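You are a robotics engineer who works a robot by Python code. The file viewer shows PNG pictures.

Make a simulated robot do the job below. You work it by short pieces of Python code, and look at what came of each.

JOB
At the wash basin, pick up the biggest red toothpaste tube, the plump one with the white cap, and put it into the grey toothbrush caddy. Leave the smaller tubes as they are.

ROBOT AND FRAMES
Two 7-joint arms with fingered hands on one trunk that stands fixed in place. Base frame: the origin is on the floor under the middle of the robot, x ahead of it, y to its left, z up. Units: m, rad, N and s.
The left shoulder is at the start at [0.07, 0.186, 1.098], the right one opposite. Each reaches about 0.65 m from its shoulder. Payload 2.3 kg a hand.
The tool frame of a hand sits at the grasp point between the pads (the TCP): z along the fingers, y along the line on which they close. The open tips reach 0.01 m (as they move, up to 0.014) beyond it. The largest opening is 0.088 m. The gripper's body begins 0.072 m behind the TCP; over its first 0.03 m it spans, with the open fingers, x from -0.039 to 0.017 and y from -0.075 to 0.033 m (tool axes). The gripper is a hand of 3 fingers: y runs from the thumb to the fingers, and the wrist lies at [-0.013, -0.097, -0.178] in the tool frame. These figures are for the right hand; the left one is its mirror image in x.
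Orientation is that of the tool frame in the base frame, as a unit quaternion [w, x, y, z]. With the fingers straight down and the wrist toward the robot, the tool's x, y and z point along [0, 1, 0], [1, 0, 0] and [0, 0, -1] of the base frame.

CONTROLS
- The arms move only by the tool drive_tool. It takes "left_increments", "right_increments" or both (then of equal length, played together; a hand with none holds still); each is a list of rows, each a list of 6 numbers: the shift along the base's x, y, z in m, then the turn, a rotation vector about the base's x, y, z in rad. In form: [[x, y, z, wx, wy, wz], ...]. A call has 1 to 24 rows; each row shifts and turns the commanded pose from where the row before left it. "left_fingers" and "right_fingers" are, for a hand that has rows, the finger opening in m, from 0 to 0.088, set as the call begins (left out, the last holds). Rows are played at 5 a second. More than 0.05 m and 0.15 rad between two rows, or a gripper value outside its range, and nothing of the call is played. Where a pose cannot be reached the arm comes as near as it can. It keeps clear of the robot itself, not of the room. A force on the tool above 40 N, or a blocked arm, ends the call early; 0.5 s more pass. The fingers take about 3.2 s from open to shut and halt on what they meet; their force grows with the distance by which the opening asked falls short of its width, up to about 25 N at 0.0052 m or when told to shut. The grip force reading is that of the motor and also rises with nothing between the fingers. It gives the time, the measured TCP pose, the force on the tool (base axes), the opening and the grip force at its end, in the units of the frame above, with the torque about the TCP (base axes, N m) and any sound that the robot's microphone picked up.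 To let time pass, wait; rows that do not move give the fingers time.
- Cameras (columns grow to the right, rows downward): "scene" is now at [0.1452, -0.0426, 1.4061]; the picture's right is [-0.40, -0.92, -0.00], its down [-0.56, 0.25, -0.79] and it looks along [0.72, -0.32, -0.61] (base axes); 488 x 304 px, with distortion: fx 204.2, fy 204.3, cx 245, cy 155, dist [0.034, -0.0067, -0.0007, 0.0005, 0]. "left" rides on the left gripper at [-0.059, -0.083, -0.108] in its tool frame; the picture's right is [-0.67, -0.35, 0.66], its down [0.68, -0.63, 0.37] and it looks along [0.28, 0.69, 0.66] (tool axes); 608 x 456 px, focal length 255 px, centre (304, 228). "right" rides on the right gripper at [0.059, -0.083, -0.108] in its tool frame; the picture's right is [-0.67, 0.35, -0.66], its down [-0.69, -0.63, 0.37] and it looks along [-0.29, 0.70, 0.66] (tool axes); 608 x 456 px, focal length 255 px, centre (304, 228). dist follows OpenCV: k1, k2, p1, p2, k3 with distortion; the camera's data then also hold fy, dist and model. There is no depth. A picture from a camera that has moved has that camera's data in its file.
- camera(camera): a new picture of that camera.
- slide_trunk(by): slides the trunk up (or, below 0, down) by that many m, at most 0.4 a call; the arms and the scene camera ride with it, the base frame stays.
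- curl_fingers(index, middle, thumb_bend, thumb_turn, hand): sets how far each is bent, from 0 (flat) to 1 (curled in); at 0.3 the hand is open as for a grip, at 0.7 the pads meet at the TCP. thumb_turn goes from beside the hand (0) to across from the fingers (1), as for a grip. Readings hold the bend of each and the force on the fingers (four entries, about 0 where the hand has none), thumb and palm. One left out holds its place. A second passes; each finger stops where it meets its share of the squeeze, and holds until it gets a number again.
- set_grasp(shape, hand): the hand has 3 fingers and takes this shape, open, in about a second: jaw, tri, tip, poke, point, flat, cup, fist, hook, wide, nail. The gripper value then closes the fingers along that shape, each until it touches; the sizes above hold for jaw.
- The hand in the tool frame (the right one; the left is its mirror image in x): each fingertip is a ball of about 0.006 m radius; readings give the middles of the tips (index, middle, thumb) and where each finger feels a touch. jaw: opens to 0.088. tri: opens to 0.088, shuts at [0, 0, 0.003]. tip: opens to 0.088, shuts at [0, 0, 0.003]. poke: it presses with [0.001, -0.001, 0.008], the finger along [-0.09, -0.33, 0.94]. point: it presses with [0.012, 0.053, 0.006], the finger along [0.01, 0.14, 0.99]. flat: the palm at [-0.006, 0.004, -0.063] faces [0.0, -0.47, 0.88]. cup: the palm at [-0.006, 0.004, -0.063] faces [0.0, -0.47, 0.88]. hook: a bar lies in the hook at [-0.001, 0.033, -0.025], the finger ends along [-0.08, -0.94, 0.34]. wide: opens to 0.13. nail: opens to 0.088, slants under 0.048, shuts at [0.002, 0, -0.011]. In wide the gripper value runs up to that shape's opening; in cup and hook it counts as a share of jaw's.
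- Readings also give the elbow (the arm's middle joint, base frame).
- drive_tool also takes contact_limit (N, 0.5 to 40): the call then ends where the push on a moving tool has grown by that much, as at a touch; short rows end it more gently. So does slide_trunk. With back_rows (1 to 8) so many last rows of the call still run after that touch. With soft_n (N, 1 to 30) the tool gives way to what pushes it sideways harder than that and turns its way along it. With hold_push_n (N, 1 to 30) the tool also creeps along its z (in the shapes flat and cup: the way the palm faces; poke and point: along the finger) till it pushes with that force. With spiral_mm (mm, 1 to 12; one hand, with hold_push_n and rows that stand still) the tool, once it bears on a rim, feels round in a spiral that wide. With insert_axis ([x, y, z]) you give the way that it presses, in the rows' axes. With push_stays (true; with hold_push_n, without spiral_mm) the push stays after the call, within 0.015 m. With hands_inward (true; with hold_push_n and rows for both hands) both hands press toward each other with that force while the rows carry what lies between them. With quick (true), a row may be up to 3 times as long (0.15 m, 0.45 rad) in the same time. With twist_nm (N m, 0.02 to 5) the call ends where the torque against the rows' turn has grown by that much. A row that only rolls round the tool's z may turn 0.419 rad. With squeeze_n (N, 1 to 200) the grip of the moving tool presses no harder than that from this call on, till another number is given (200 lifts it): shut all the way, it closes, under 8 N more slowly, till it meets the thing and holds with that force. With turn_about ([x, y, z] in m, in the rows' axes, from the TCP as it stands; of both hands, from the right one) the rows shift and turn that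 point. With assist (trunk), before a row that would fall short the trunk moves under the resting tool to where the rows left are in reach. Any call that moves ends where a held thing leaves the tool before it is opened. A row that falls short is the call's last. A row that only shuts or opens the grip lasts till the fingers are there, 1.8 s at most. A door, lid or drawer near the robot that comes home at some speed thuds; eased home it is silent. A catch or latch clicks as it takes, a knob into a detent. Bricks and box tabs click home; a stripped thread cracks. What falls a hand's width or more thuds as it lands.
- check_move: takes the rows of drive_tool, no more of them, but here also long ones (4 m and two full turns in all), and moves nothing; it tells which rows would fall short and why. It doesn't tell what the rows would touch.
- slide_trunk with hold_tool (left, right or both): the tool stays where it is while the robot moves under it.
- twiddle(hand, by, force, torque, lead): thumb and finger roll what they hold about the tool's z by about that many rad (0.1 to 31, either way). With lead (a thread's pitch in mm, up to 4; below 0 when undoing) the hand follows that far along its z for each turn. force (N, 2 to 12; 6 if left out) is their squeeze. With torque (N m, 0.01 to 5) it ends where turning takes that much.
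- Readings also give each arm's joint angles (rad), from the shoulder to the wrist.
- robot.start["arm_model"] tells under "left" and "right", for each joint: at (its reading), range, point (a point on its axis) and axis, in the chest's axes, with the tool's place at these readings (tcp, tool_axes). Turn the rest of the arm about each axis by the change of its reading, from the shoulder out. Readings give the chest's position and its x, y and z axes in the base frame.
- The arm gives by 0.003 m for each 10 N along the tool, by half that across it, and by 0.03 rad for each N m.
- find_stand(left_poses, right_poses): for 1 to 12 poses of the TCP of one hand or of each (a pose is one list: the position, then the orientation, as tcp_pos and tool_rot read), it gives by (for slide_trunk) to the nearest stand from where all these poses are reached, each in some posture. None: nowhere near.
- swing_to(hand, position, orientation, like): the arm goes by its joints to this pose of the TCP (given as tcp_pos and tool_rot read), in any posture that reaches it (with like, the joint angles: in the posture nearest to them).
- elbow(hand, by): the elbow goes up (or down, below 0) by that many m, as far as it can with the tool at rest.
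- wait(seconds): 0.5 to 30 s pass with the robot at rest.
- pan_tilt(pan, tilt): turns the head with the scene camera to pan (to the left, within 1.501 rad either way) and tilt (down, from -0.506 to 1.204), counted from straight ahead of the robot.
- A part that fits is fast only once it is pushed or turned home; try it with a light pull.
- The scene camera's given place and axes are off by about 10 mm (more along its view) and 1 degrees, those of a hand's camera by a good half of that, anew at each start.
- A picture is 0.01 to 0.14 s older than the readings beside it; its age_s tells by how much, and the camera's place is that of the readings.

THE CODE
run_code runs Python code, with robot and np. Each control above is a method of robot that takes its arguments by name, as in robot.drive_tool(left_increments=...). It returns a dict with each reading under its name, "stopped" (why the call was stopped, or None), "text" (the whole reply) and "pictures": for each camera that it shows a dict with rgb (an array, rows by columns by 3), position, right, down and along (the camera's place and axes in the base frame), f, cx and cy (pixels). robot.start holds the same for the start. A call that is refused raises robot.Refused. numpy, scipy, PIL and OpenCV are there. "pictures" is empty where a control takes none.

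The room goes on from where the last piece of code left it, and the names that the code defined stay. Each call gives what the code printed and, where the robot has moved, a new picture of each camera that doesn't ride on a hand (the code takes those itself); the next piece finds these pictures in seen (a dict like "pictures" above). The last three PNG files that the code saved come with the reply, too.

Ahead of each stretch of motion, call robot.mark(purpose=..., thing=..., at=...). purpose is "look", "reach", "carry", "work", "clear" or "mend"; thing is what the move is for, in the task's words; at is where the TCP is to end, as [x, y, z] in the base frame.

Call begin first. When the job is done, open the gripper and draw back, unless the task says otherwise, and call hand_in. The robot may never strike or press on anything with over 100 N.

Request:
begin()

```text
The code runs in /workdir/runs/start0.
t: 0.0
left_tcp_pos: [0.3999, -0.0298, 1.236]
left_tool_rot: [-0.001, 0.707, 0.707, 0.0]
left_wrist_force: [0.0, -0.2, 0.3]
left_moment: [-0.03, -0.03, 0.03]
left_gripper_width: 0.0875
left_grasp_force: 0.1
left_shape: jaw
left_bend: [0.3, 0.3, 0.3, 0.97]
left_finger forces: [0.1, 0.1, 0.1, 0.0, 0.0, 0.0]
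left_fingertips: [[-0.0056, 0.0488, 0.0023], [0.0087, 0.0495, 0.0036], [0.0, -0.0502, 0.0017]]
left_joint angles: [2.552, -0.244, 1.445, 0.48, 1.906, 1.763, -2.405]
left_elbow: [0.1925, 0.108, 1.2775]
right_tcp_pos: [0.3137, -0.3302, 1.2875]
right_tool_rot: [0.0, 0.707, 0.707, 0.002]
right_wrist_force: [-0.1, -0.3, -0.3]
right_moment: [-0.01, 0.01, -0.01]
right_gripper_width: 0.0877
right_grasp_force: 0.0
right_shape: jaw
right_bend: [0.3, 0.3, 0.3, 0.97]
right_finger forces: [0.0, 0.0, 0.0, 0.1, 0.0, 0.0]
right_fingertips: [[0.0051, 0.0489, 0.002], [-0.0089, 0.0504, 0.0032], [0.0002, -0.0504, 0.0007]]
right_joint angles: [2.964, 0.038, -1.079, 0.794, 0.709, -1.78, -0.735]
right_elbow: [0.1204, -0.2175, 1.3208]
trunk travel left (down, up): [-0.656, 0.184]
chest position: [0.0033, -0.0026, 1.0989]
chest axes: [[1.0, 0.0002, -0.0035], [-0.0002, 1.0, 0.0022], [0.0035, -0.0022, 1.0]]
head pan, tilt: [-0.412, 0.656]
at 0 s; pictures: scene
```

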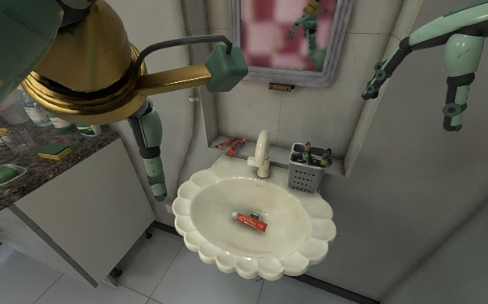

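```python
from PIL import Image
import cv2
print(robot.start.keys())
print(robot.start['arm_model'])
P={}
for c in ['scene','left','right']:
    r=robot.camera(camera=c)
    P[c]=r['pictures'][c]
    print({k:v for k,v in P[c].items() if k!='rgb'})
im=Image.fromarray(P['scene']['rgb'])
im.crop((160,110,360,290)).resize((1200,1080),Image.LANCZOS).save('s.png')
Image.fromarray(P['left']['rgb']).save('l.png')
Image.fromarray(P['right']['rgb']).save('r.png')
```

```text
dict_keys(['stopped', 'text', 't', 'left_tcp_pos', 'left_tool_rot', 'left_wrist_force', 'left_moment', 'left_gripper_width', 'left_grasp_force', 'left_shape', 'left_bend', 'left_finger forces', 'left_fingertips', 'left_joint angles', 'left_elbow', 'right_tcp_pos', 'right_tool_rot', 'right_wrist_force', 'right_moment', 'right_gripper_width', 'right_grasp_force', 'right_shape', 'right_bend', 'right_finger forces', 'right_fingertips', 'right_joint angles', 'right_elbow', 'trunk travel left (down, up)', 'chest position', 'chest axes', 'head pan, tilt', 'pictures', 'arm_model'])
{'left': {'at': [2.55254, -0.2447, 1.44426, 0.47962, 1.9059, 1.76208, -2.40454], 'range': [[-1.15192, 2.96706], [-0.40143, 2.56563], [-2.56563, 2.56563], [0.03491, 2.51327], [-2.86234, 2.86234], [-2.00713, 2.00713], [-3.00197, 3.00197]], 'point': [[0.0662, 0.1347, -0.0004], [0.0662, 0.1884, -0.0005], [0.103, 0.1719, 0.0551], [0.1883, 0.1112, 0.1785], [0.2258, 0.0839, 0.2327], [0.2923, -0.0106, 0.318], [0.3257, -0.0107, 0.2743]], 'axis': [[0.0, -1.0, 0.0022], [-0.8333, 0.0012, 0.5528], [-0.5363, 0.2405, -0.8091], [0.8436, 0.1212, -0.5231], [-0.463, 0.6577, -0.5942], [0.5344, 0.7419, 0.4049], [-0.6062, 0.0026, 0.7953]], 'slides': [False, False, False, False, False, False, False], 'tcp': [0.3902, -0.0239, 0.1408], 'tool_axes': [[-0.0003, 1.0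, -0.0035], [1.0, 0.0003, 0.0055], [0.0055, -0.0035, -1.0]]}, 'right': {'at': [2.96444, 0.0391, -1.07826, 0.79343, 0.70895, -1.78041, -0.73478], 'range': [[-1.15192, 2.96706], [-0.40143, 2.56563], [-2.56563, 2.56563], [0.03491, 2.51327], [-2.86234, 2.86234], [-2.00713, 2.00713], [-3.00197, 3.00197]], 'point': [[0.0662, -0.1298, 0.0002], [0.0662, -0.1835, 0.0004], [0.0781, -0.186, 0.0679], [0.1163, -0.2122, 0.2229], [0.142, -0.2428, 0.2821], [0.2065, -0.3367, 0.3696], [0.24, -0.3368, 0.326]], 'axis': [[0.0, -1.0, 0.0022], [0.9849, -0.0004, -0.1729], [0.1728, -0.037, 0.9843], [0.8711, 0.4721, -0.1352], [0.4488, -0.6537, 0.6093], [-0.5315, -0.7434, -0.4061], [0.6093, -0.0025, -0.7929]], 'slides': [False, False, False, False, False, False, False], 'tcp': [0.3051, -0.3245, 0.1927], 'tool_axes': [[-0.0001, 1.0, -0.0032], [1.0, 0.0002, 0.0094], [0.0094, -0.0032, -1.0]]}}
{'position': array([ 0.1452, -0.0426,  1.4061]), 'right': array([-3.999e-01, -9.166e-01, -7.000e-04]), 'down': array([-0.5619,  0.2457, -0.7898]), 'along': array([ 0.7241, -0.3155, -0.6133]), 'f': 204.2, 'cx': 245.0, 'cy': 155.0, 'fy': 204.3, 'dist': array([ 0.034 , -0.0067, -0.0007,  0.0005,  0.    ]), 'model': 'radial', 'age_s': 0.043}
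{'position': array([ 0.3159, -0.0876,  1.3449]), 'right': array([-0.3483, -0.6685, -0.6571]), 'down': array([-0.6301,  0.686 , -0.3638]), 'along': array([ 0.694 ,  0.2873, -0.6601]), 'f': 254.8, 'cx': 304.0, 'cy': 228.0, 'age_s': 0.046}
{'position': array([ 0.2306, -0.2716,  1.3953]), 'right': array([ 0.347 , -0.6711,  0.6551]), 'down': array([-0.6291, -0.6846, -0.368 ]), 'along': array([ 0.6955, -0.2845, -0.6597]), 'f': 254.8, 'cx': 304.0, 'cy': 228.0, 'age_s': 0.025}
at 0 s; pictures: s.png, l.png, r.png
```

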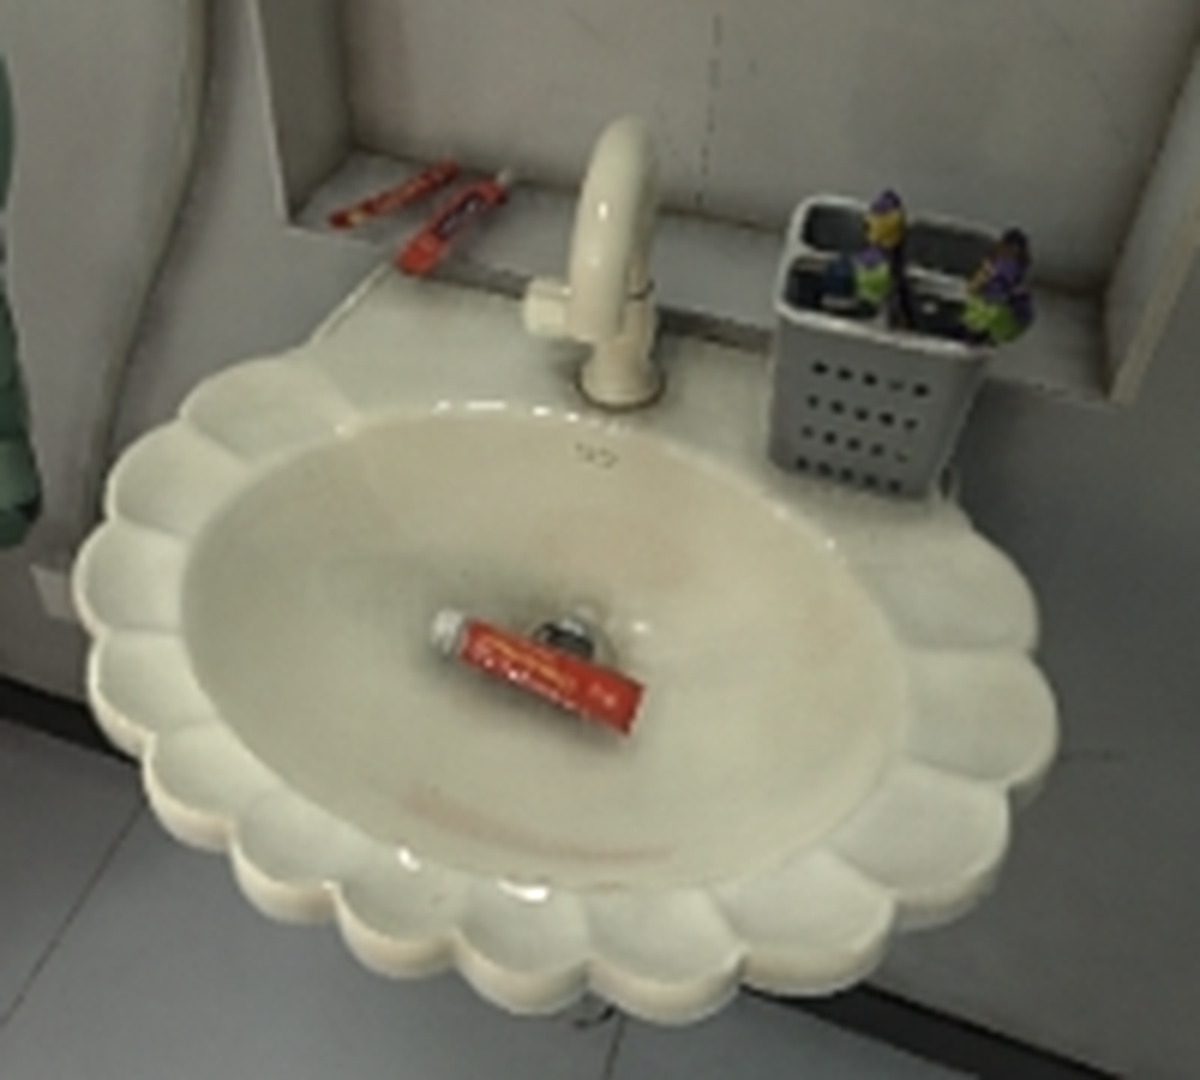

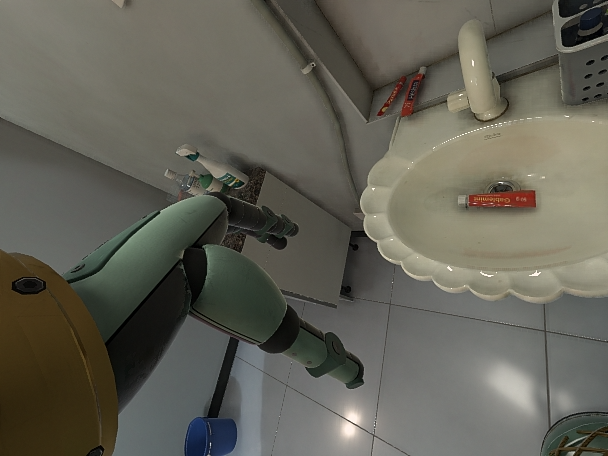

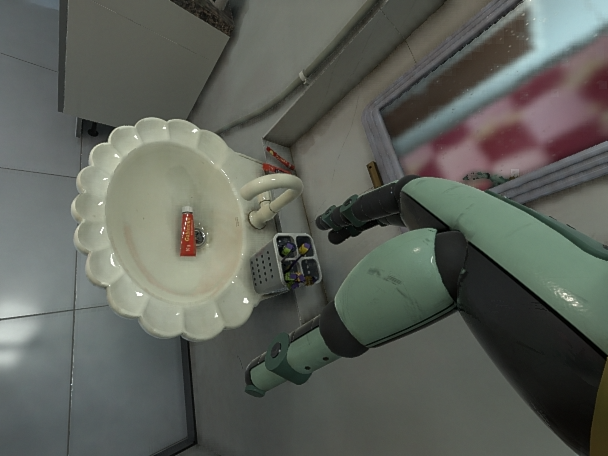

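```python
def crop(p,box,s,name,grid=True):
    im=Image.fromarray(p['rgb']).crop(box)
    im=im.resize((im.width*s,im.height*s),Image.BICUBIC)
    a=np.array(im)
    if grid:
        for x in range((box[0]//10+1)*10,box[2],10):
            X=int((x-box[0]+0.5)*s); cv2.line(a,(X,0),(X,8),(255,255,0),1); cv2.putText(a,str(x),(X-12,20),0,0.4,(255,255,0),1)
        for y in range((box[1]//10+1)*10,box[3],10):
            Y=int((y-box[1]+0.5)*s); cv2.line(a,(0,Y),(8,Y),(255,255,0),1); cv2.putText(a,str(y),(10,Y+4),0,0.4,(255,255,0),1)
    Image.fromarray(a).save(name)
crop(P['right'],(160,160,340,310),7,'r.png')
crop(P['left'],(428,0,608,230),5,'l.png')
crop(P['right'],(240,220,330,305),12,'r2.png')
```

```text
at 0 s; pictures: r.png, l.png, r2.png
```

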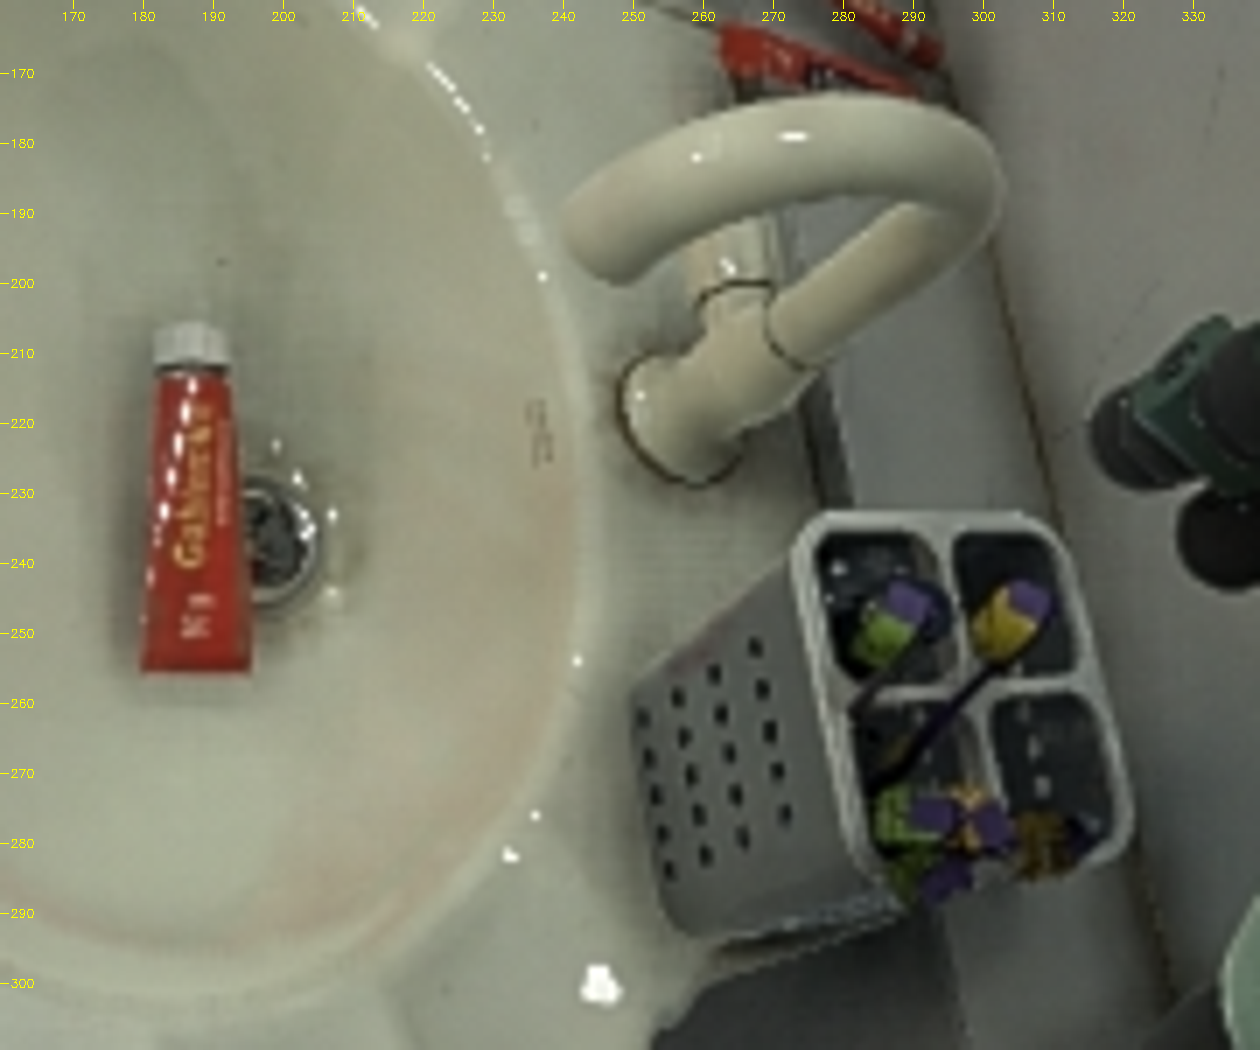

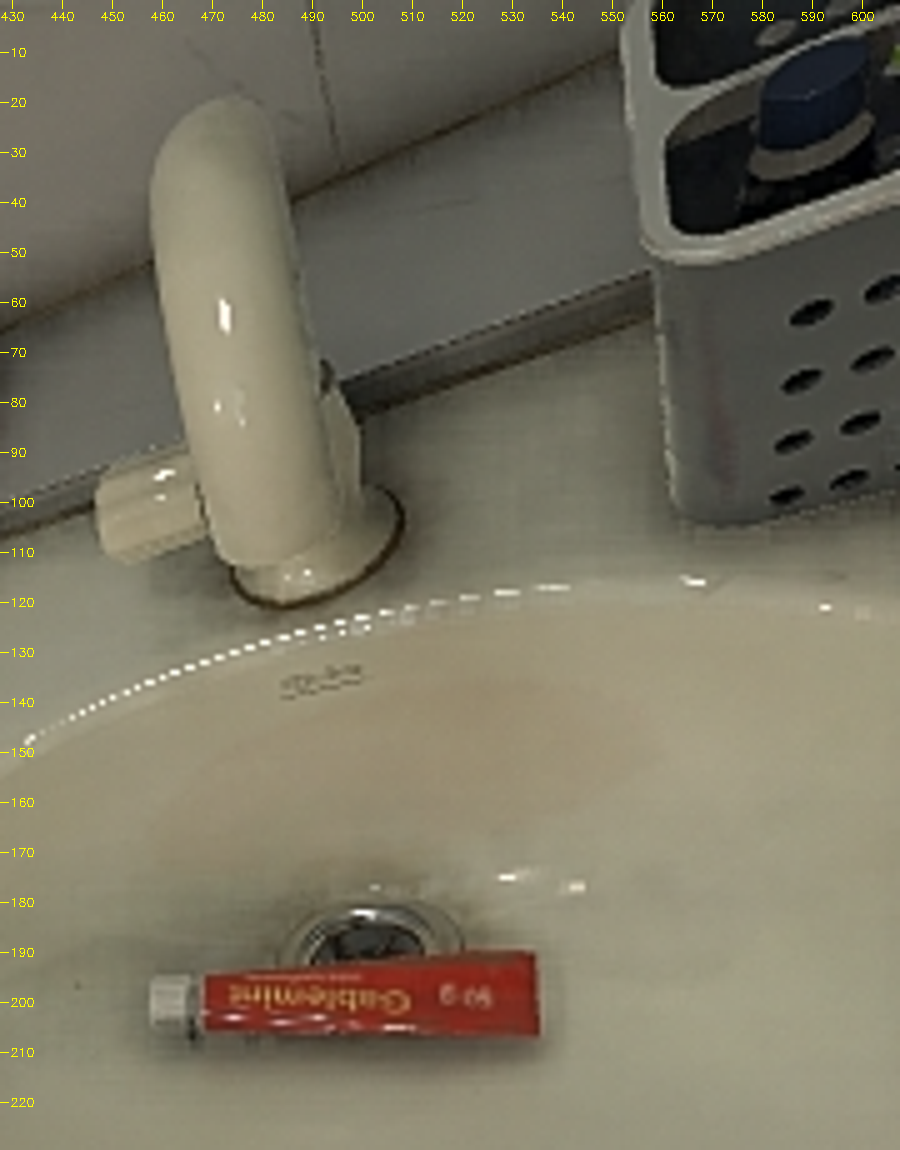

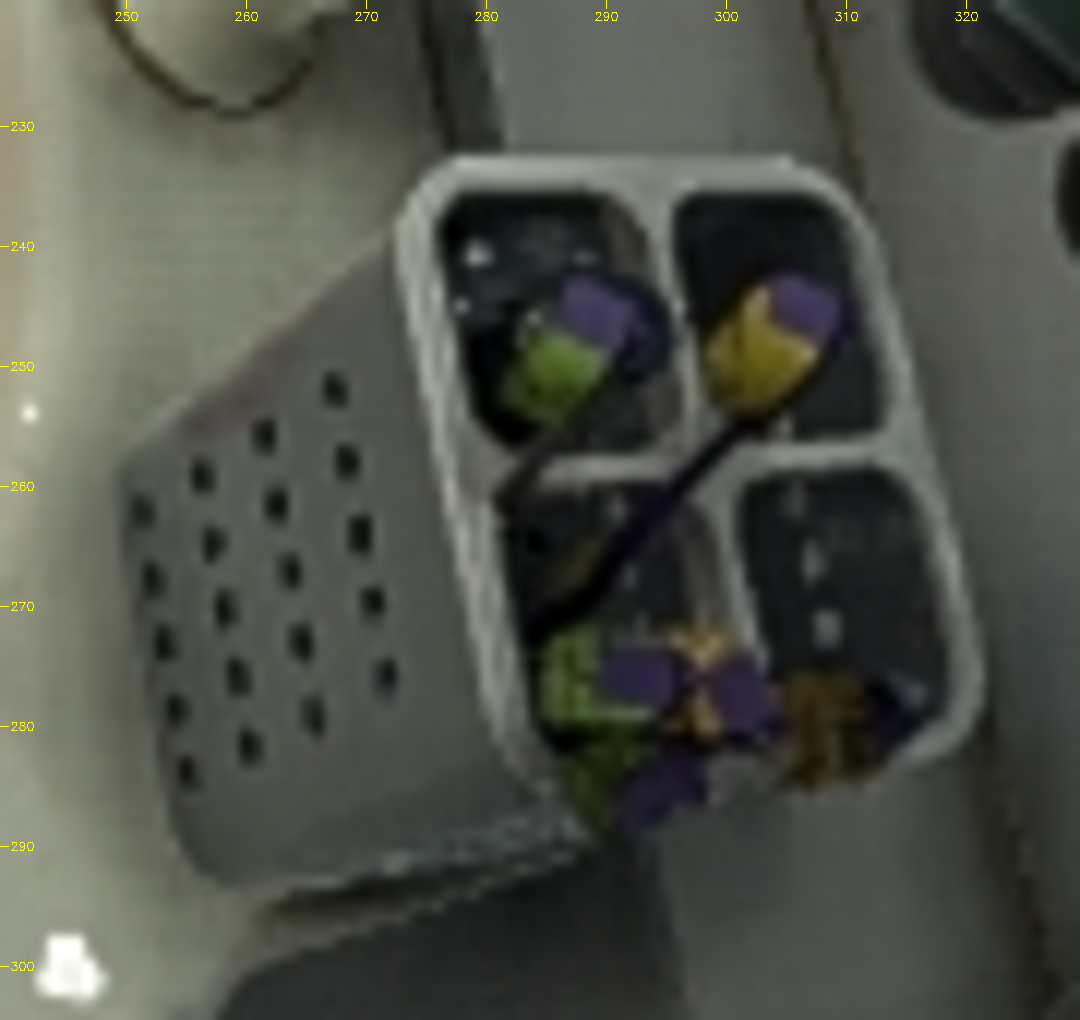

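```python
def ray(p,uv):
    u,v=uv
    if 'dist' in p:
        K=np.array([[p['f'],0,p['cx']],[0,p.get('fy',p['f']),p['cy']],[0,0,1.]])
        x,y=cv2.undistortPoints(np.array([[[u,v]]],float),K,np.array(p['dist']))[0,0]
    else:
        x,y=(u-p['cx'])/p['f'],(v-p['cy'])/p['f']
    d=p['right']*x+p['down']*y+p['along']
    return np.array(p['position']),d/np.linalg.norm(d)
def proj(p,X):
    d=np.array(X)-p['position']
    c=np.array([d@p['right'],d@p['down'],d@p['along']])
    x,y=c[0]/c[2],c[1]/c[2]
    if 'dist' in p:
        k1,k2,p1,p2,k3=p['dist']; r2=x*x+y*y; k=1+k1*r2+k2*r2**2+k3*r2**3
        x,y=x*k+2*p1*x*y+p2*(r2+2*x*x), y*k+p1*(r2+2*y*y)+2*p2*x*y
    return np.array([p['cx']+p['f']*x,p['cy']+p.get('fy',p['f'])*y])
def tri(*obs):
    A=np.zeros((3,3));b=np.zeros(3)
    for p,uv in obs:
        o,d=ray(p,uv);M=np.eye(3)-np.outer(d,d);A+=M;b+=M@o
    X=np.linalg.solve(A,b)
    return X.round(4),[ (proj(p,X)-uv).round(1).tolist() for p,uv in obs]
def onz(p,uv,z):
    o,d=ray(p,uv);return (o+d*(z-o[2])/d[2]).round(4)
def cp(box,s): return lambda x,y:np.array([box[0]+x/s-0.5,box[1]+y/s-0.5])
R_=cp((160,160),7);L_=cp((428,0),5);S_=cp((160,110),6);R2=cp((240,220),12)
Pr,Pl,Ps=P['right'],P['left'],P['scene']
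print('cap end',tri((Pr,R_(191,325)),(Pl,L_(151,1002)),(Ps,S_(433,627))))
print('cap end',tri((Pr,R_(191,325)),(Pl,L_(151,1002))))
print('crimp front',tri((Pr,R_(140,673)),(Pl,L_(541,1036)),(Ps,S_(630,736))))
print('crimp back',tri((Pr,R_(251,673)),(Pl,L_(537,952)),(Ps,S_(645,686))))
print('crimp front',tri((Pr,R_(140,673)),(Pl,L_(541,1036))))
print('crimp back',tri((Pr,R_(251,673)),(Pl,L_(537,952))))
print('speck',tri((Pr,R_(222,261)),(Pl,L_(78,986))))
print('logo',tri((Pr,R_(540,433)),(Pl,L_(322,682)),(Ps,S_(597,456))))
print('logo',tri((Pr,R_(540,433)),(Pl,L_(322,682))))
print('drain',tri((Pr,R_(262,540)),(Pl,L_(368,955))))
print('hole top left',tri((Pr,R_(755,647)),(Pl,L_(811,312)),(Ps,S_(820,368))))
print('hole top left',tri((Pr,R_(755,647)),(Pl,L_(811,312))))
print('hole bot left',tri((Pr,R_(642,718)),(Pl,L_(786,495)),(Ps,S_(803,466))))
print('rim front-left',tri((Pr,R_(800,530)),(Pl,L_(660,250)),(Ps,S_(778,305))))
print('rim back-left',tri((Pr,R_(1045,520)),(Ps,S_(803,200))))
print('spout',tri((Pr,R_(590,250)),(Pl,L_(275,555)),(Ps,S_(592,335))))
crop(Ps,(275,130,345,200),14,'s.png')
```

```text
cap end (array([ 0.6835, -0.2101,  0.6622]), [[-1.7, 3.4], [-0.8, 2.5], [-0.6, -3.4]])
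cap end (array([ 0.6668, -0.209 ,  0.7049]), [[-0.7, 0.4], [-0.5, -0.8]])
crimp front (array([ 0.5536, -0.2984,  0.653 ]), [[-1.2, 3.5], [1.2, 1.9], [-2.0, -3.2]])
crimp back (array([ 0.5885, -0.3311,  0.6424]), [[-1.3, 3.3], [0.5, 1.7], [-1.6, -2.9]])
crimp front (array([ 0.55  , -0.2928,  0.6805]), [[-0.5, 0.3], [-0.4, -0.6]])
crimp back (array([ 0.583 , -0.3247,  0.6712]), [[-0.6, 0.4], [-0.5, -0.8]])
speck (array([ 0.7064, -0.1965,  0.6955]), [[-0.8, 0.4], [-0.5, -0.9]])
logo (array([ 0.6886, -0.3407,  0.7736]), [[-1.4, 2.6], [-0.2, 1.3], [-0.8, -2.3]])
logo (array([ 0.6814, -0.3362,  0.7926]), [[-0.8, 0.5], [-0.7, -1.0]])
drain (array([ 0.6344, -0.2905,  0.6654]), [[-0.9, 0.5], [-0.7, -1.1]])
hole top left (array([ 0.5805, -0.427 ,  0.9129]), [[-1.3, 2.9], [1.5, -0.2], [-1.7, -1.9]])
hole top left (array([ 0.5805, -0.4224,  0.9204]), [[-1.0, 0.7], [-1.1, -1.6]])
hole bot left (array([ 0.5882, -0.4348,  0.8208]), [[-1.2, 3.0], [1.3, 1.2], [-1.8, -2.4]])
rim front-left (array([ 0.6027, -0.4064,  0.9513]), [[-0.6, 2.1], [2.5, 0.7], [-1.6, -1.7]])
rim back-left (array([ 0.6825, -0.4804,  0.9554]), [[-1.4, 2.1], [-0.8, -1.5]])
spout (array([ 0.6221, -0.2946,  0.9514]), [[-2.0, 2.8], [0.7, -0.9], [-1.4, -1.8]])
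at 0 s; pictures: s.png
```

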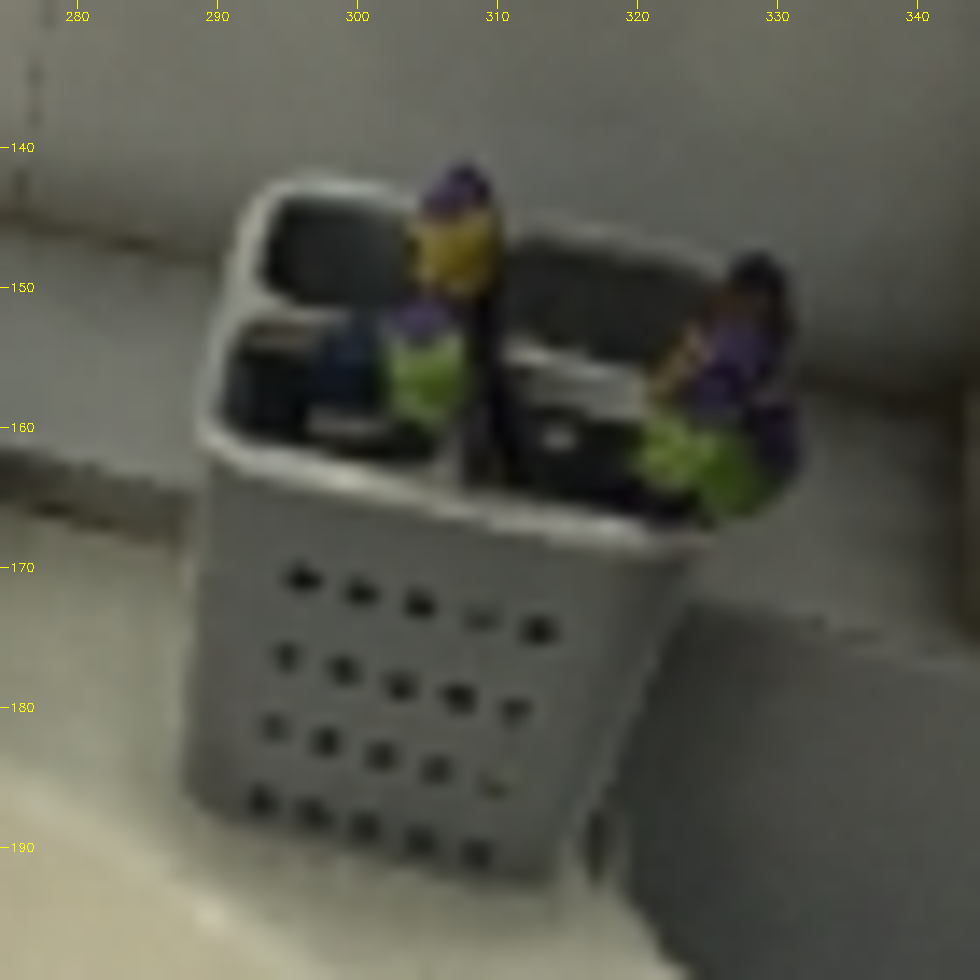

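```python
from scipy.spatial.transform import Rotation as Rot
from scipy.optimize import least_squares
np.set_printoptions(precision=4,suppress=True,linewidth=160)
def q2R(q): return Rot.from_quat([q[1],q[2],q[3],q[0]]).as_matrix()
def R2q(R):
    q=Rot.from_matrix(R).as_quat(); return [float(q[3]),float(q[0]),float(q[1]),float(q[2])]
st=robot.start
for h,p in (('right',Pr),('left',Pl)):
    Rm=q2R(st[h+'_tool_rot']);t=np.array(st[h+'_tcp_pos'])
    for f in st[h+'_fingertips']:
        X=t+Rm@np.array(f); print(h,X,proj(p,X),proj(Ps,X))
for z in (0.95,0.965):
    print(z)
    for n,uv in dict(BL_fl=(672,195),BL_bl=(850,195),BL_br=(890,435),BL_fr=(715,450),BR_fl=(735,480),BR_bl=(905,465),BR_br=(958,715),FL_fl=(438,195),FL_bl=(640,192),FL_br=(690,450),FL_fr=(485,455),FR_fr=(545,765)).items():
        X=onz(Pr,R2(*uv),z);print(n,X,np.hypot(X[0]-0.0695,X[1]+0.186).round(3))
am=st['arm_model']['right']
def fk(q,full=False):
    pts=np.array(am['point']);ax=np.array(am['axis']);ax=ax/np.linalg.norm(ax,axis=1)[:,None]
    Rm=np.eye(3);t=np.zeros(3);out=[]
    for i in range(7):
        out.append(Rm@pts[i]+t)
        Ri=Rot.from_rotvec(ax[i]*(q[i]-am['at'][i])).as_matrix()
        t=t+Rm@(pts[i]-Ri@pts[i]);Rm=Rm@Ri
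    p=Rm@np.array(am['tcp'])+t;Rt=Rm@np.array(am['tool_axes']).T
    return (p,Rt,np.array(out)) if full else (p,Rt)
pts=np.array(am['point']);print(np.linalg.norm(pts[3]-pts[1]),np.linalg.norm(pts[5]-pts[3]),np.linalg.norm(am['tcp']-pts[5]))
print(np.array(st['chest position'])+np.array(st['chest axes']).T@fk(st['right_joint angles'])[0])
crop(Ps,(340,40,488,150),8,'s.png');crop(Ps,(120,140,200,220),10,'s2.png')
Image.fromarray(Ps['rgb']).resize((1464,912),Image.BICUBIC).save('s3.png')
```

```text
right [ 0.3626 -0.3251  1.2857] [318.0299 219.3741] [356.1148  92.6637]
right [ 0.3641 -0.3391  1.2844] [330.1144 232.1531] [361.8426  91.6972]
right [ 0.2633 -0.33    1.2867] [256.6498 364.2849] [426.3065 119.1422]
left [ 0.4487 -0.0354  1.2336] [292.6704 217.587 ] [163.836  134.3025]
left [ 0.4494 -0.0211  1.2323] [280.7275 231.3634] [154.3396 136.7219]
left [ 0.3497 -0.0298  1.2344] [354.0842 360.0346] [168.1975 174.6217]
0.95
BL_fl [ 0.6579 -0.4535  0.95  ] 0.646
BL_bl [ 0.6966 -0.4906  0.95  ] 0.697
BL_br [ 0.653  -0.5253  0.95  ] 0.675
BL_fr [ 0.6154 -0.4895  0.95  ] 0.625
BR_fl [ 0.6133 -0.4966  0.95  ] 0.626
BR_bl [ 0.6498 -0.5317  0.95  ] 0.675
BR_br [ 0.6093 -0.5681  0.95  ] 0.661
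FL_fl [ 0.6132 -0.4104  0.95  ] 0.588
FL_bl [ 0.652  -0.4469  0.95  ] 0.638
FL_br [ 0.6108 -0.4845  0.95  ] 0.618
FL_fr [ 0.5745 -0.4465  0.95  ] 0.568
FR_fr [ 0.5316 -0.4877  0.95  ] 0.552
0.965
BL_fl [ 0.6435 -0.4473  0.965 ] 0.631
BL_bl [ 0.6809 -0.4833  0.965 ] 0.68
BL_br [ 0.6387 -0.5168  0.965 ] 0.658
BL_fr [ 0.6024 -0.4821  0.965 ] 0.61
BR_fl [ 0.6004 -0.489   0.965 ] 0.611
BR_bl [ 0.6356 -0.523   0.965 ] 0.659
BR_br [ 0.5965 -0.5581  0.965 ] 0.645
FL_fl [ 0.6003 -0.4057  0.965 ] 0.574
FL_bl [ 0.6378 -0.441   0.965 ] 0.623
FL_br [ 0.598  -0.4773  0.965 ] 0.603
FL_fr [ 0.5629 -0.4406  0.965 ] 0.555
FR_fr [ 0.5215 -0.4804  0.965 ] 0.539
0.22986941945374115 0.21250218822402747 0.20289014268810593
[ 0.3092 -0.3274  1.2898]
at 0 s; pictures: s.png, s2.png, s3.png
```

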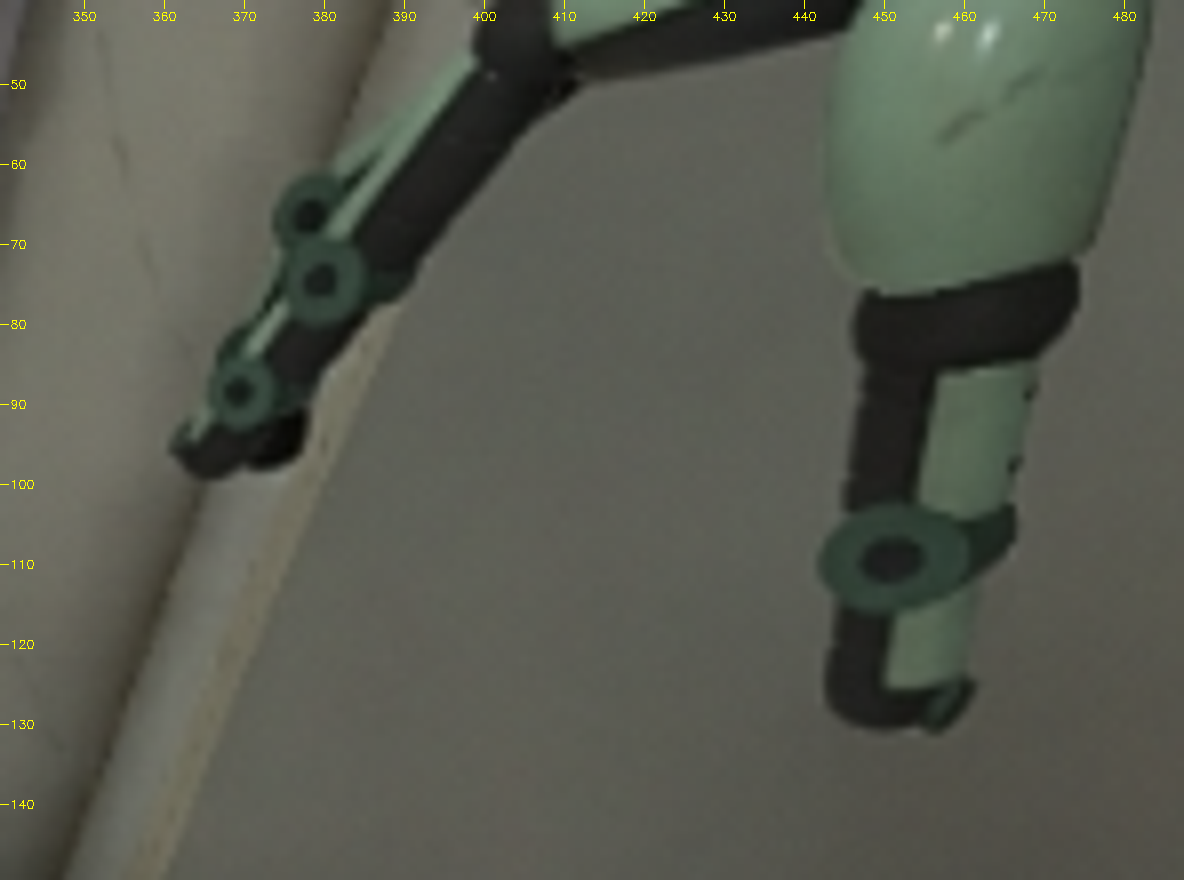

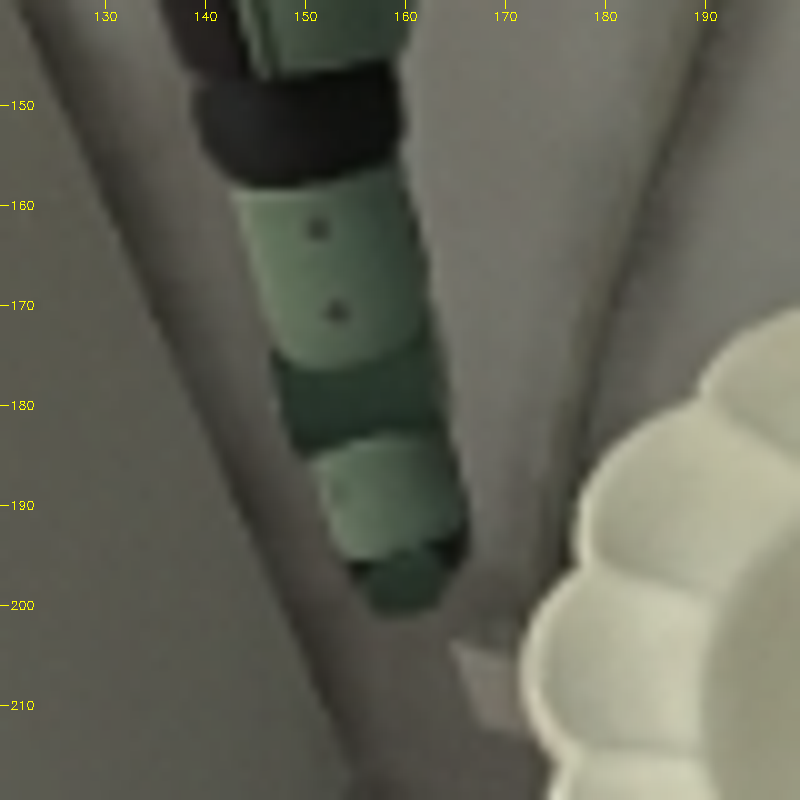

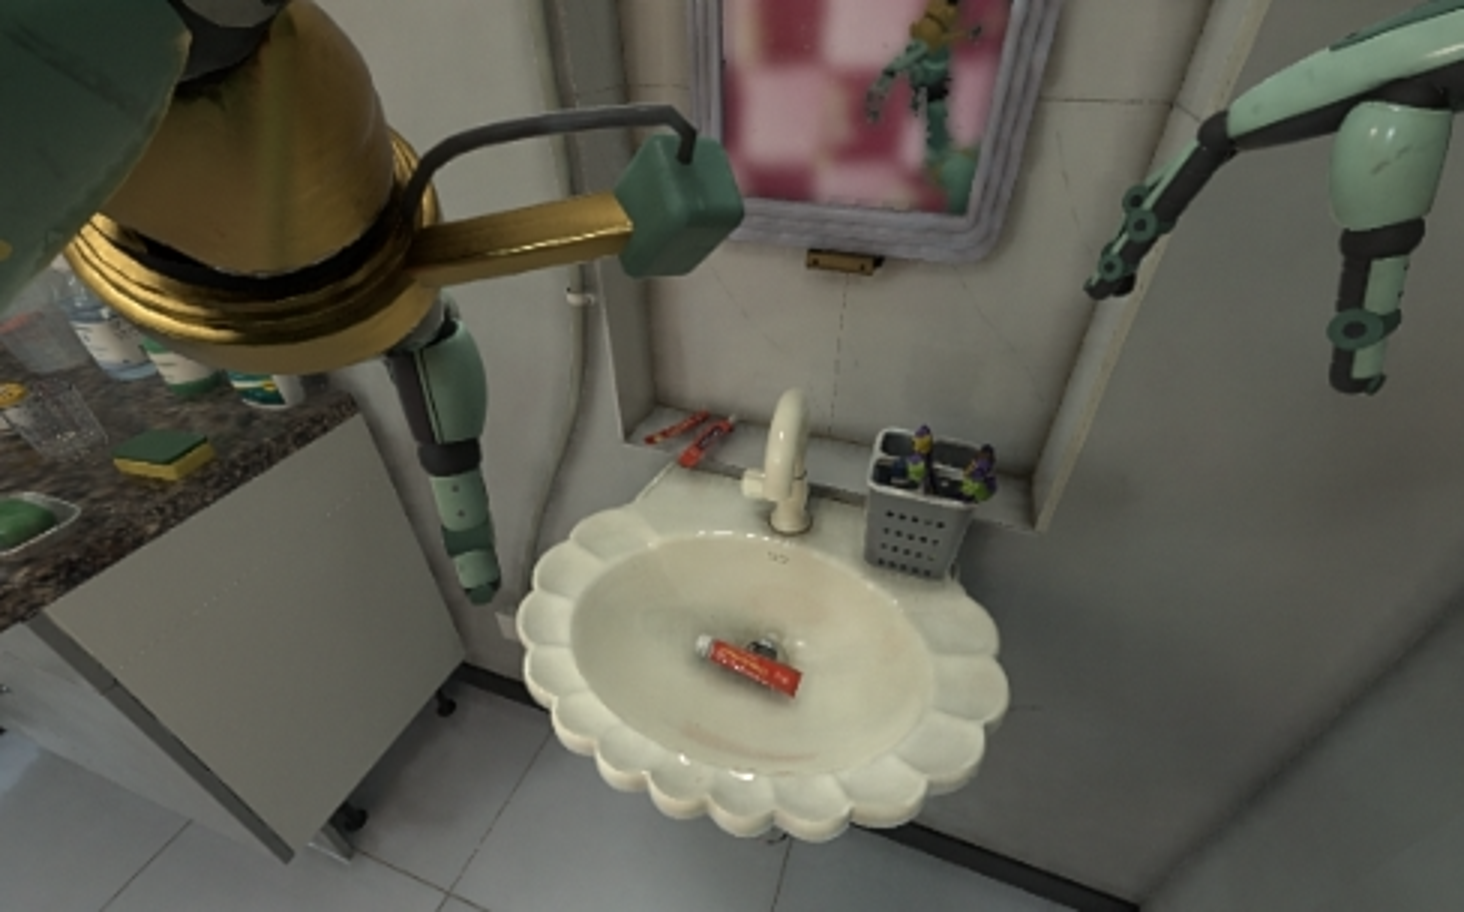

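```python
crop(Pr,(235,195,365,405),5,'r.png');crop(Pl,(255,200,385,400),5,'l.png')
a=np.array(Image.fromarray(Pr['rgb']).crop((50,60,400,360)).resize((1400,1200),Image.BICUBIC));Image.fromarray(a).save('r2.png')
```

```text
at 0 s; pictures: r.png, l.png, r2.png
```

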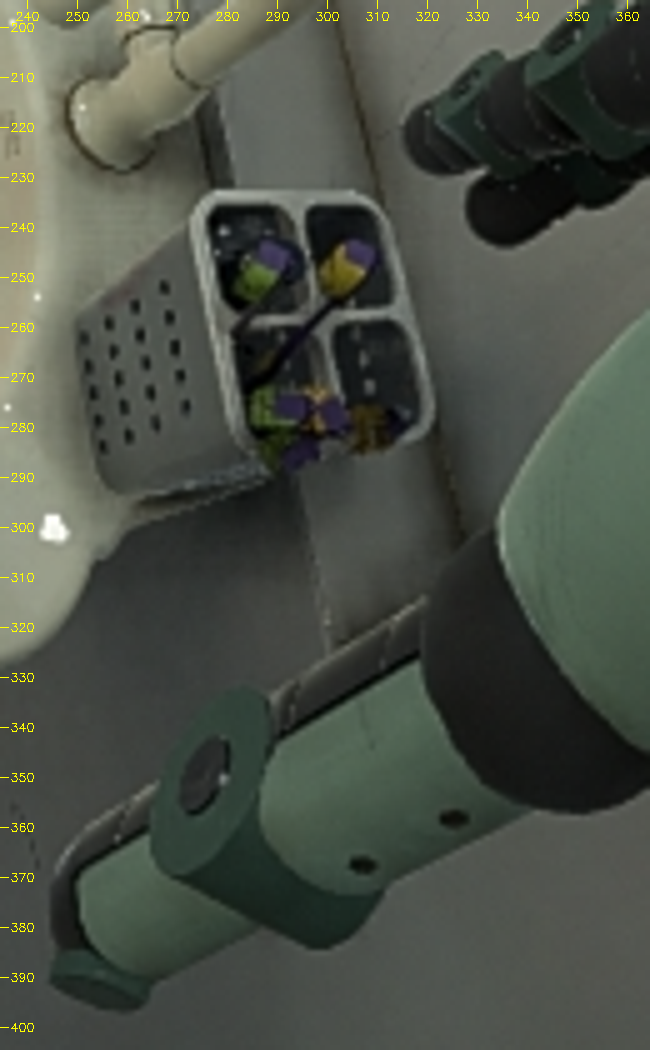

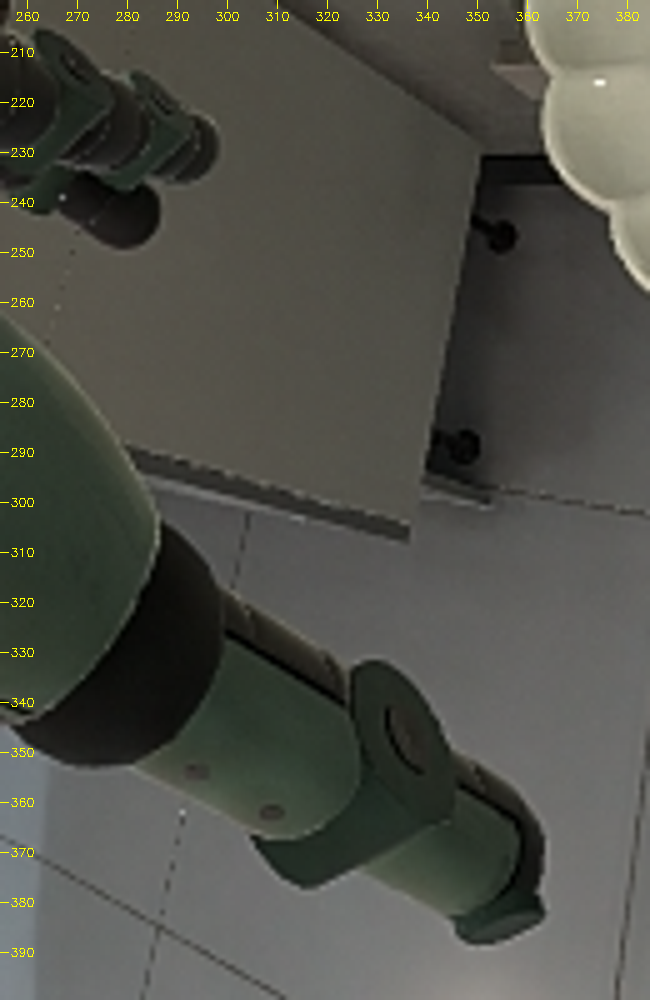

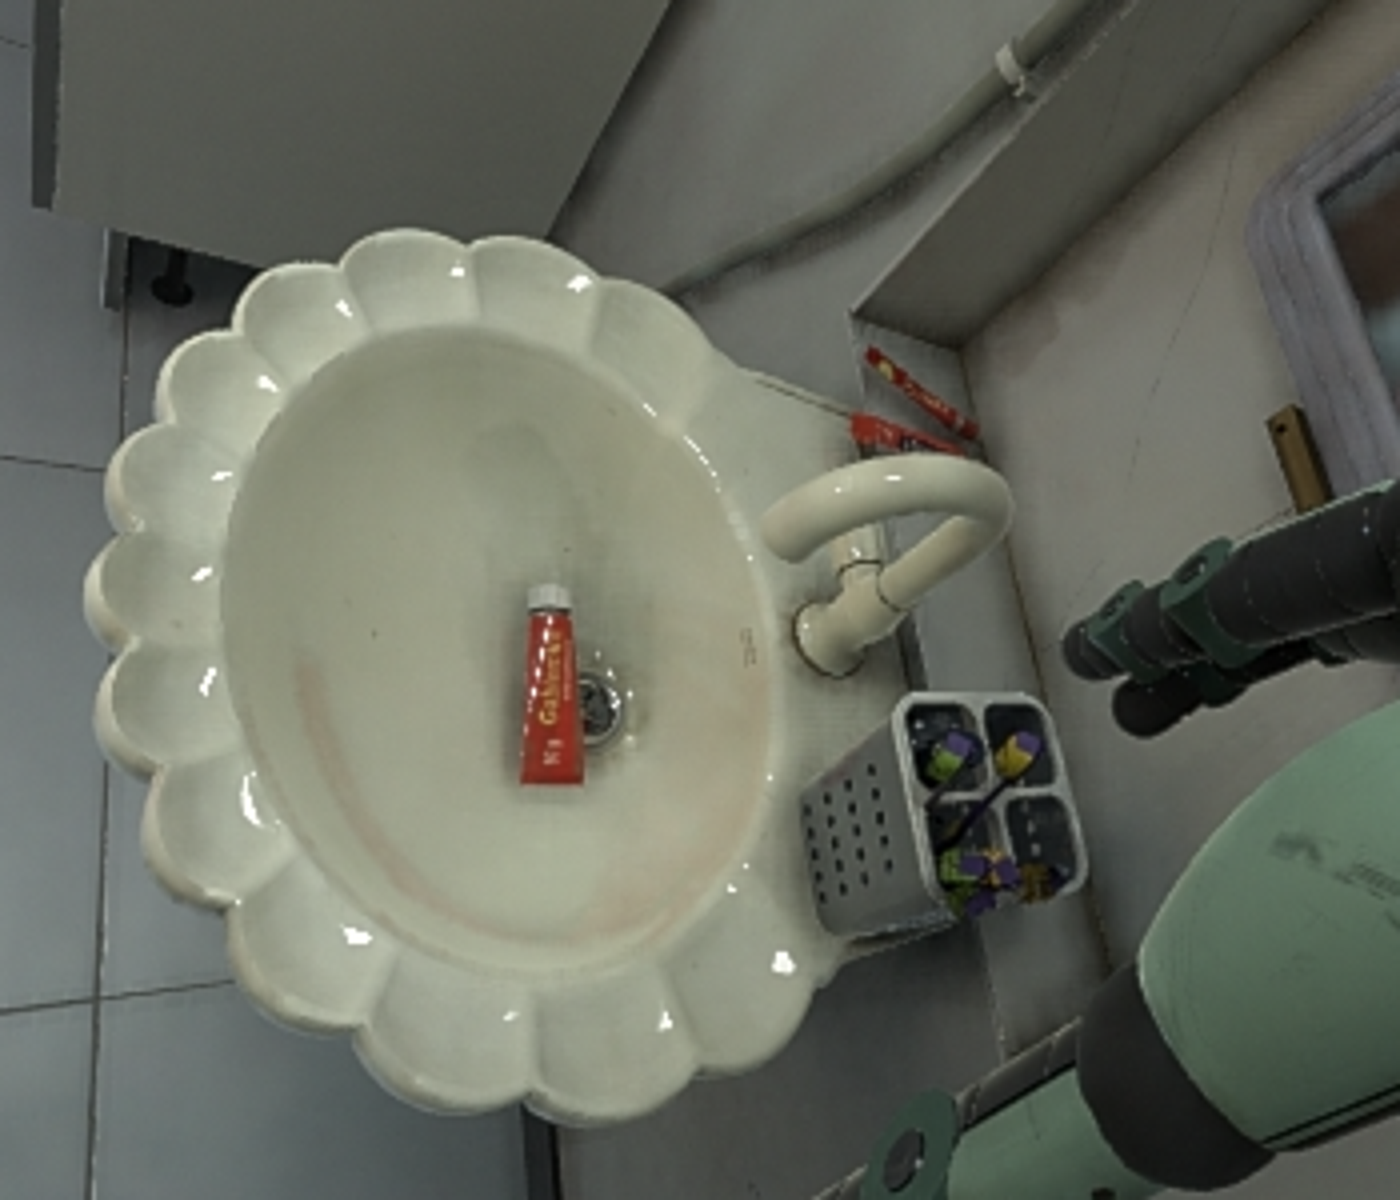

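```python
crop(Pl,(288,0,608,320),4,'l2.png',False);crop(Ps,(160,60,360,290),5,'s2.png',False)
```

```text
at 0 s; pictures: l2.png, s2.png
```

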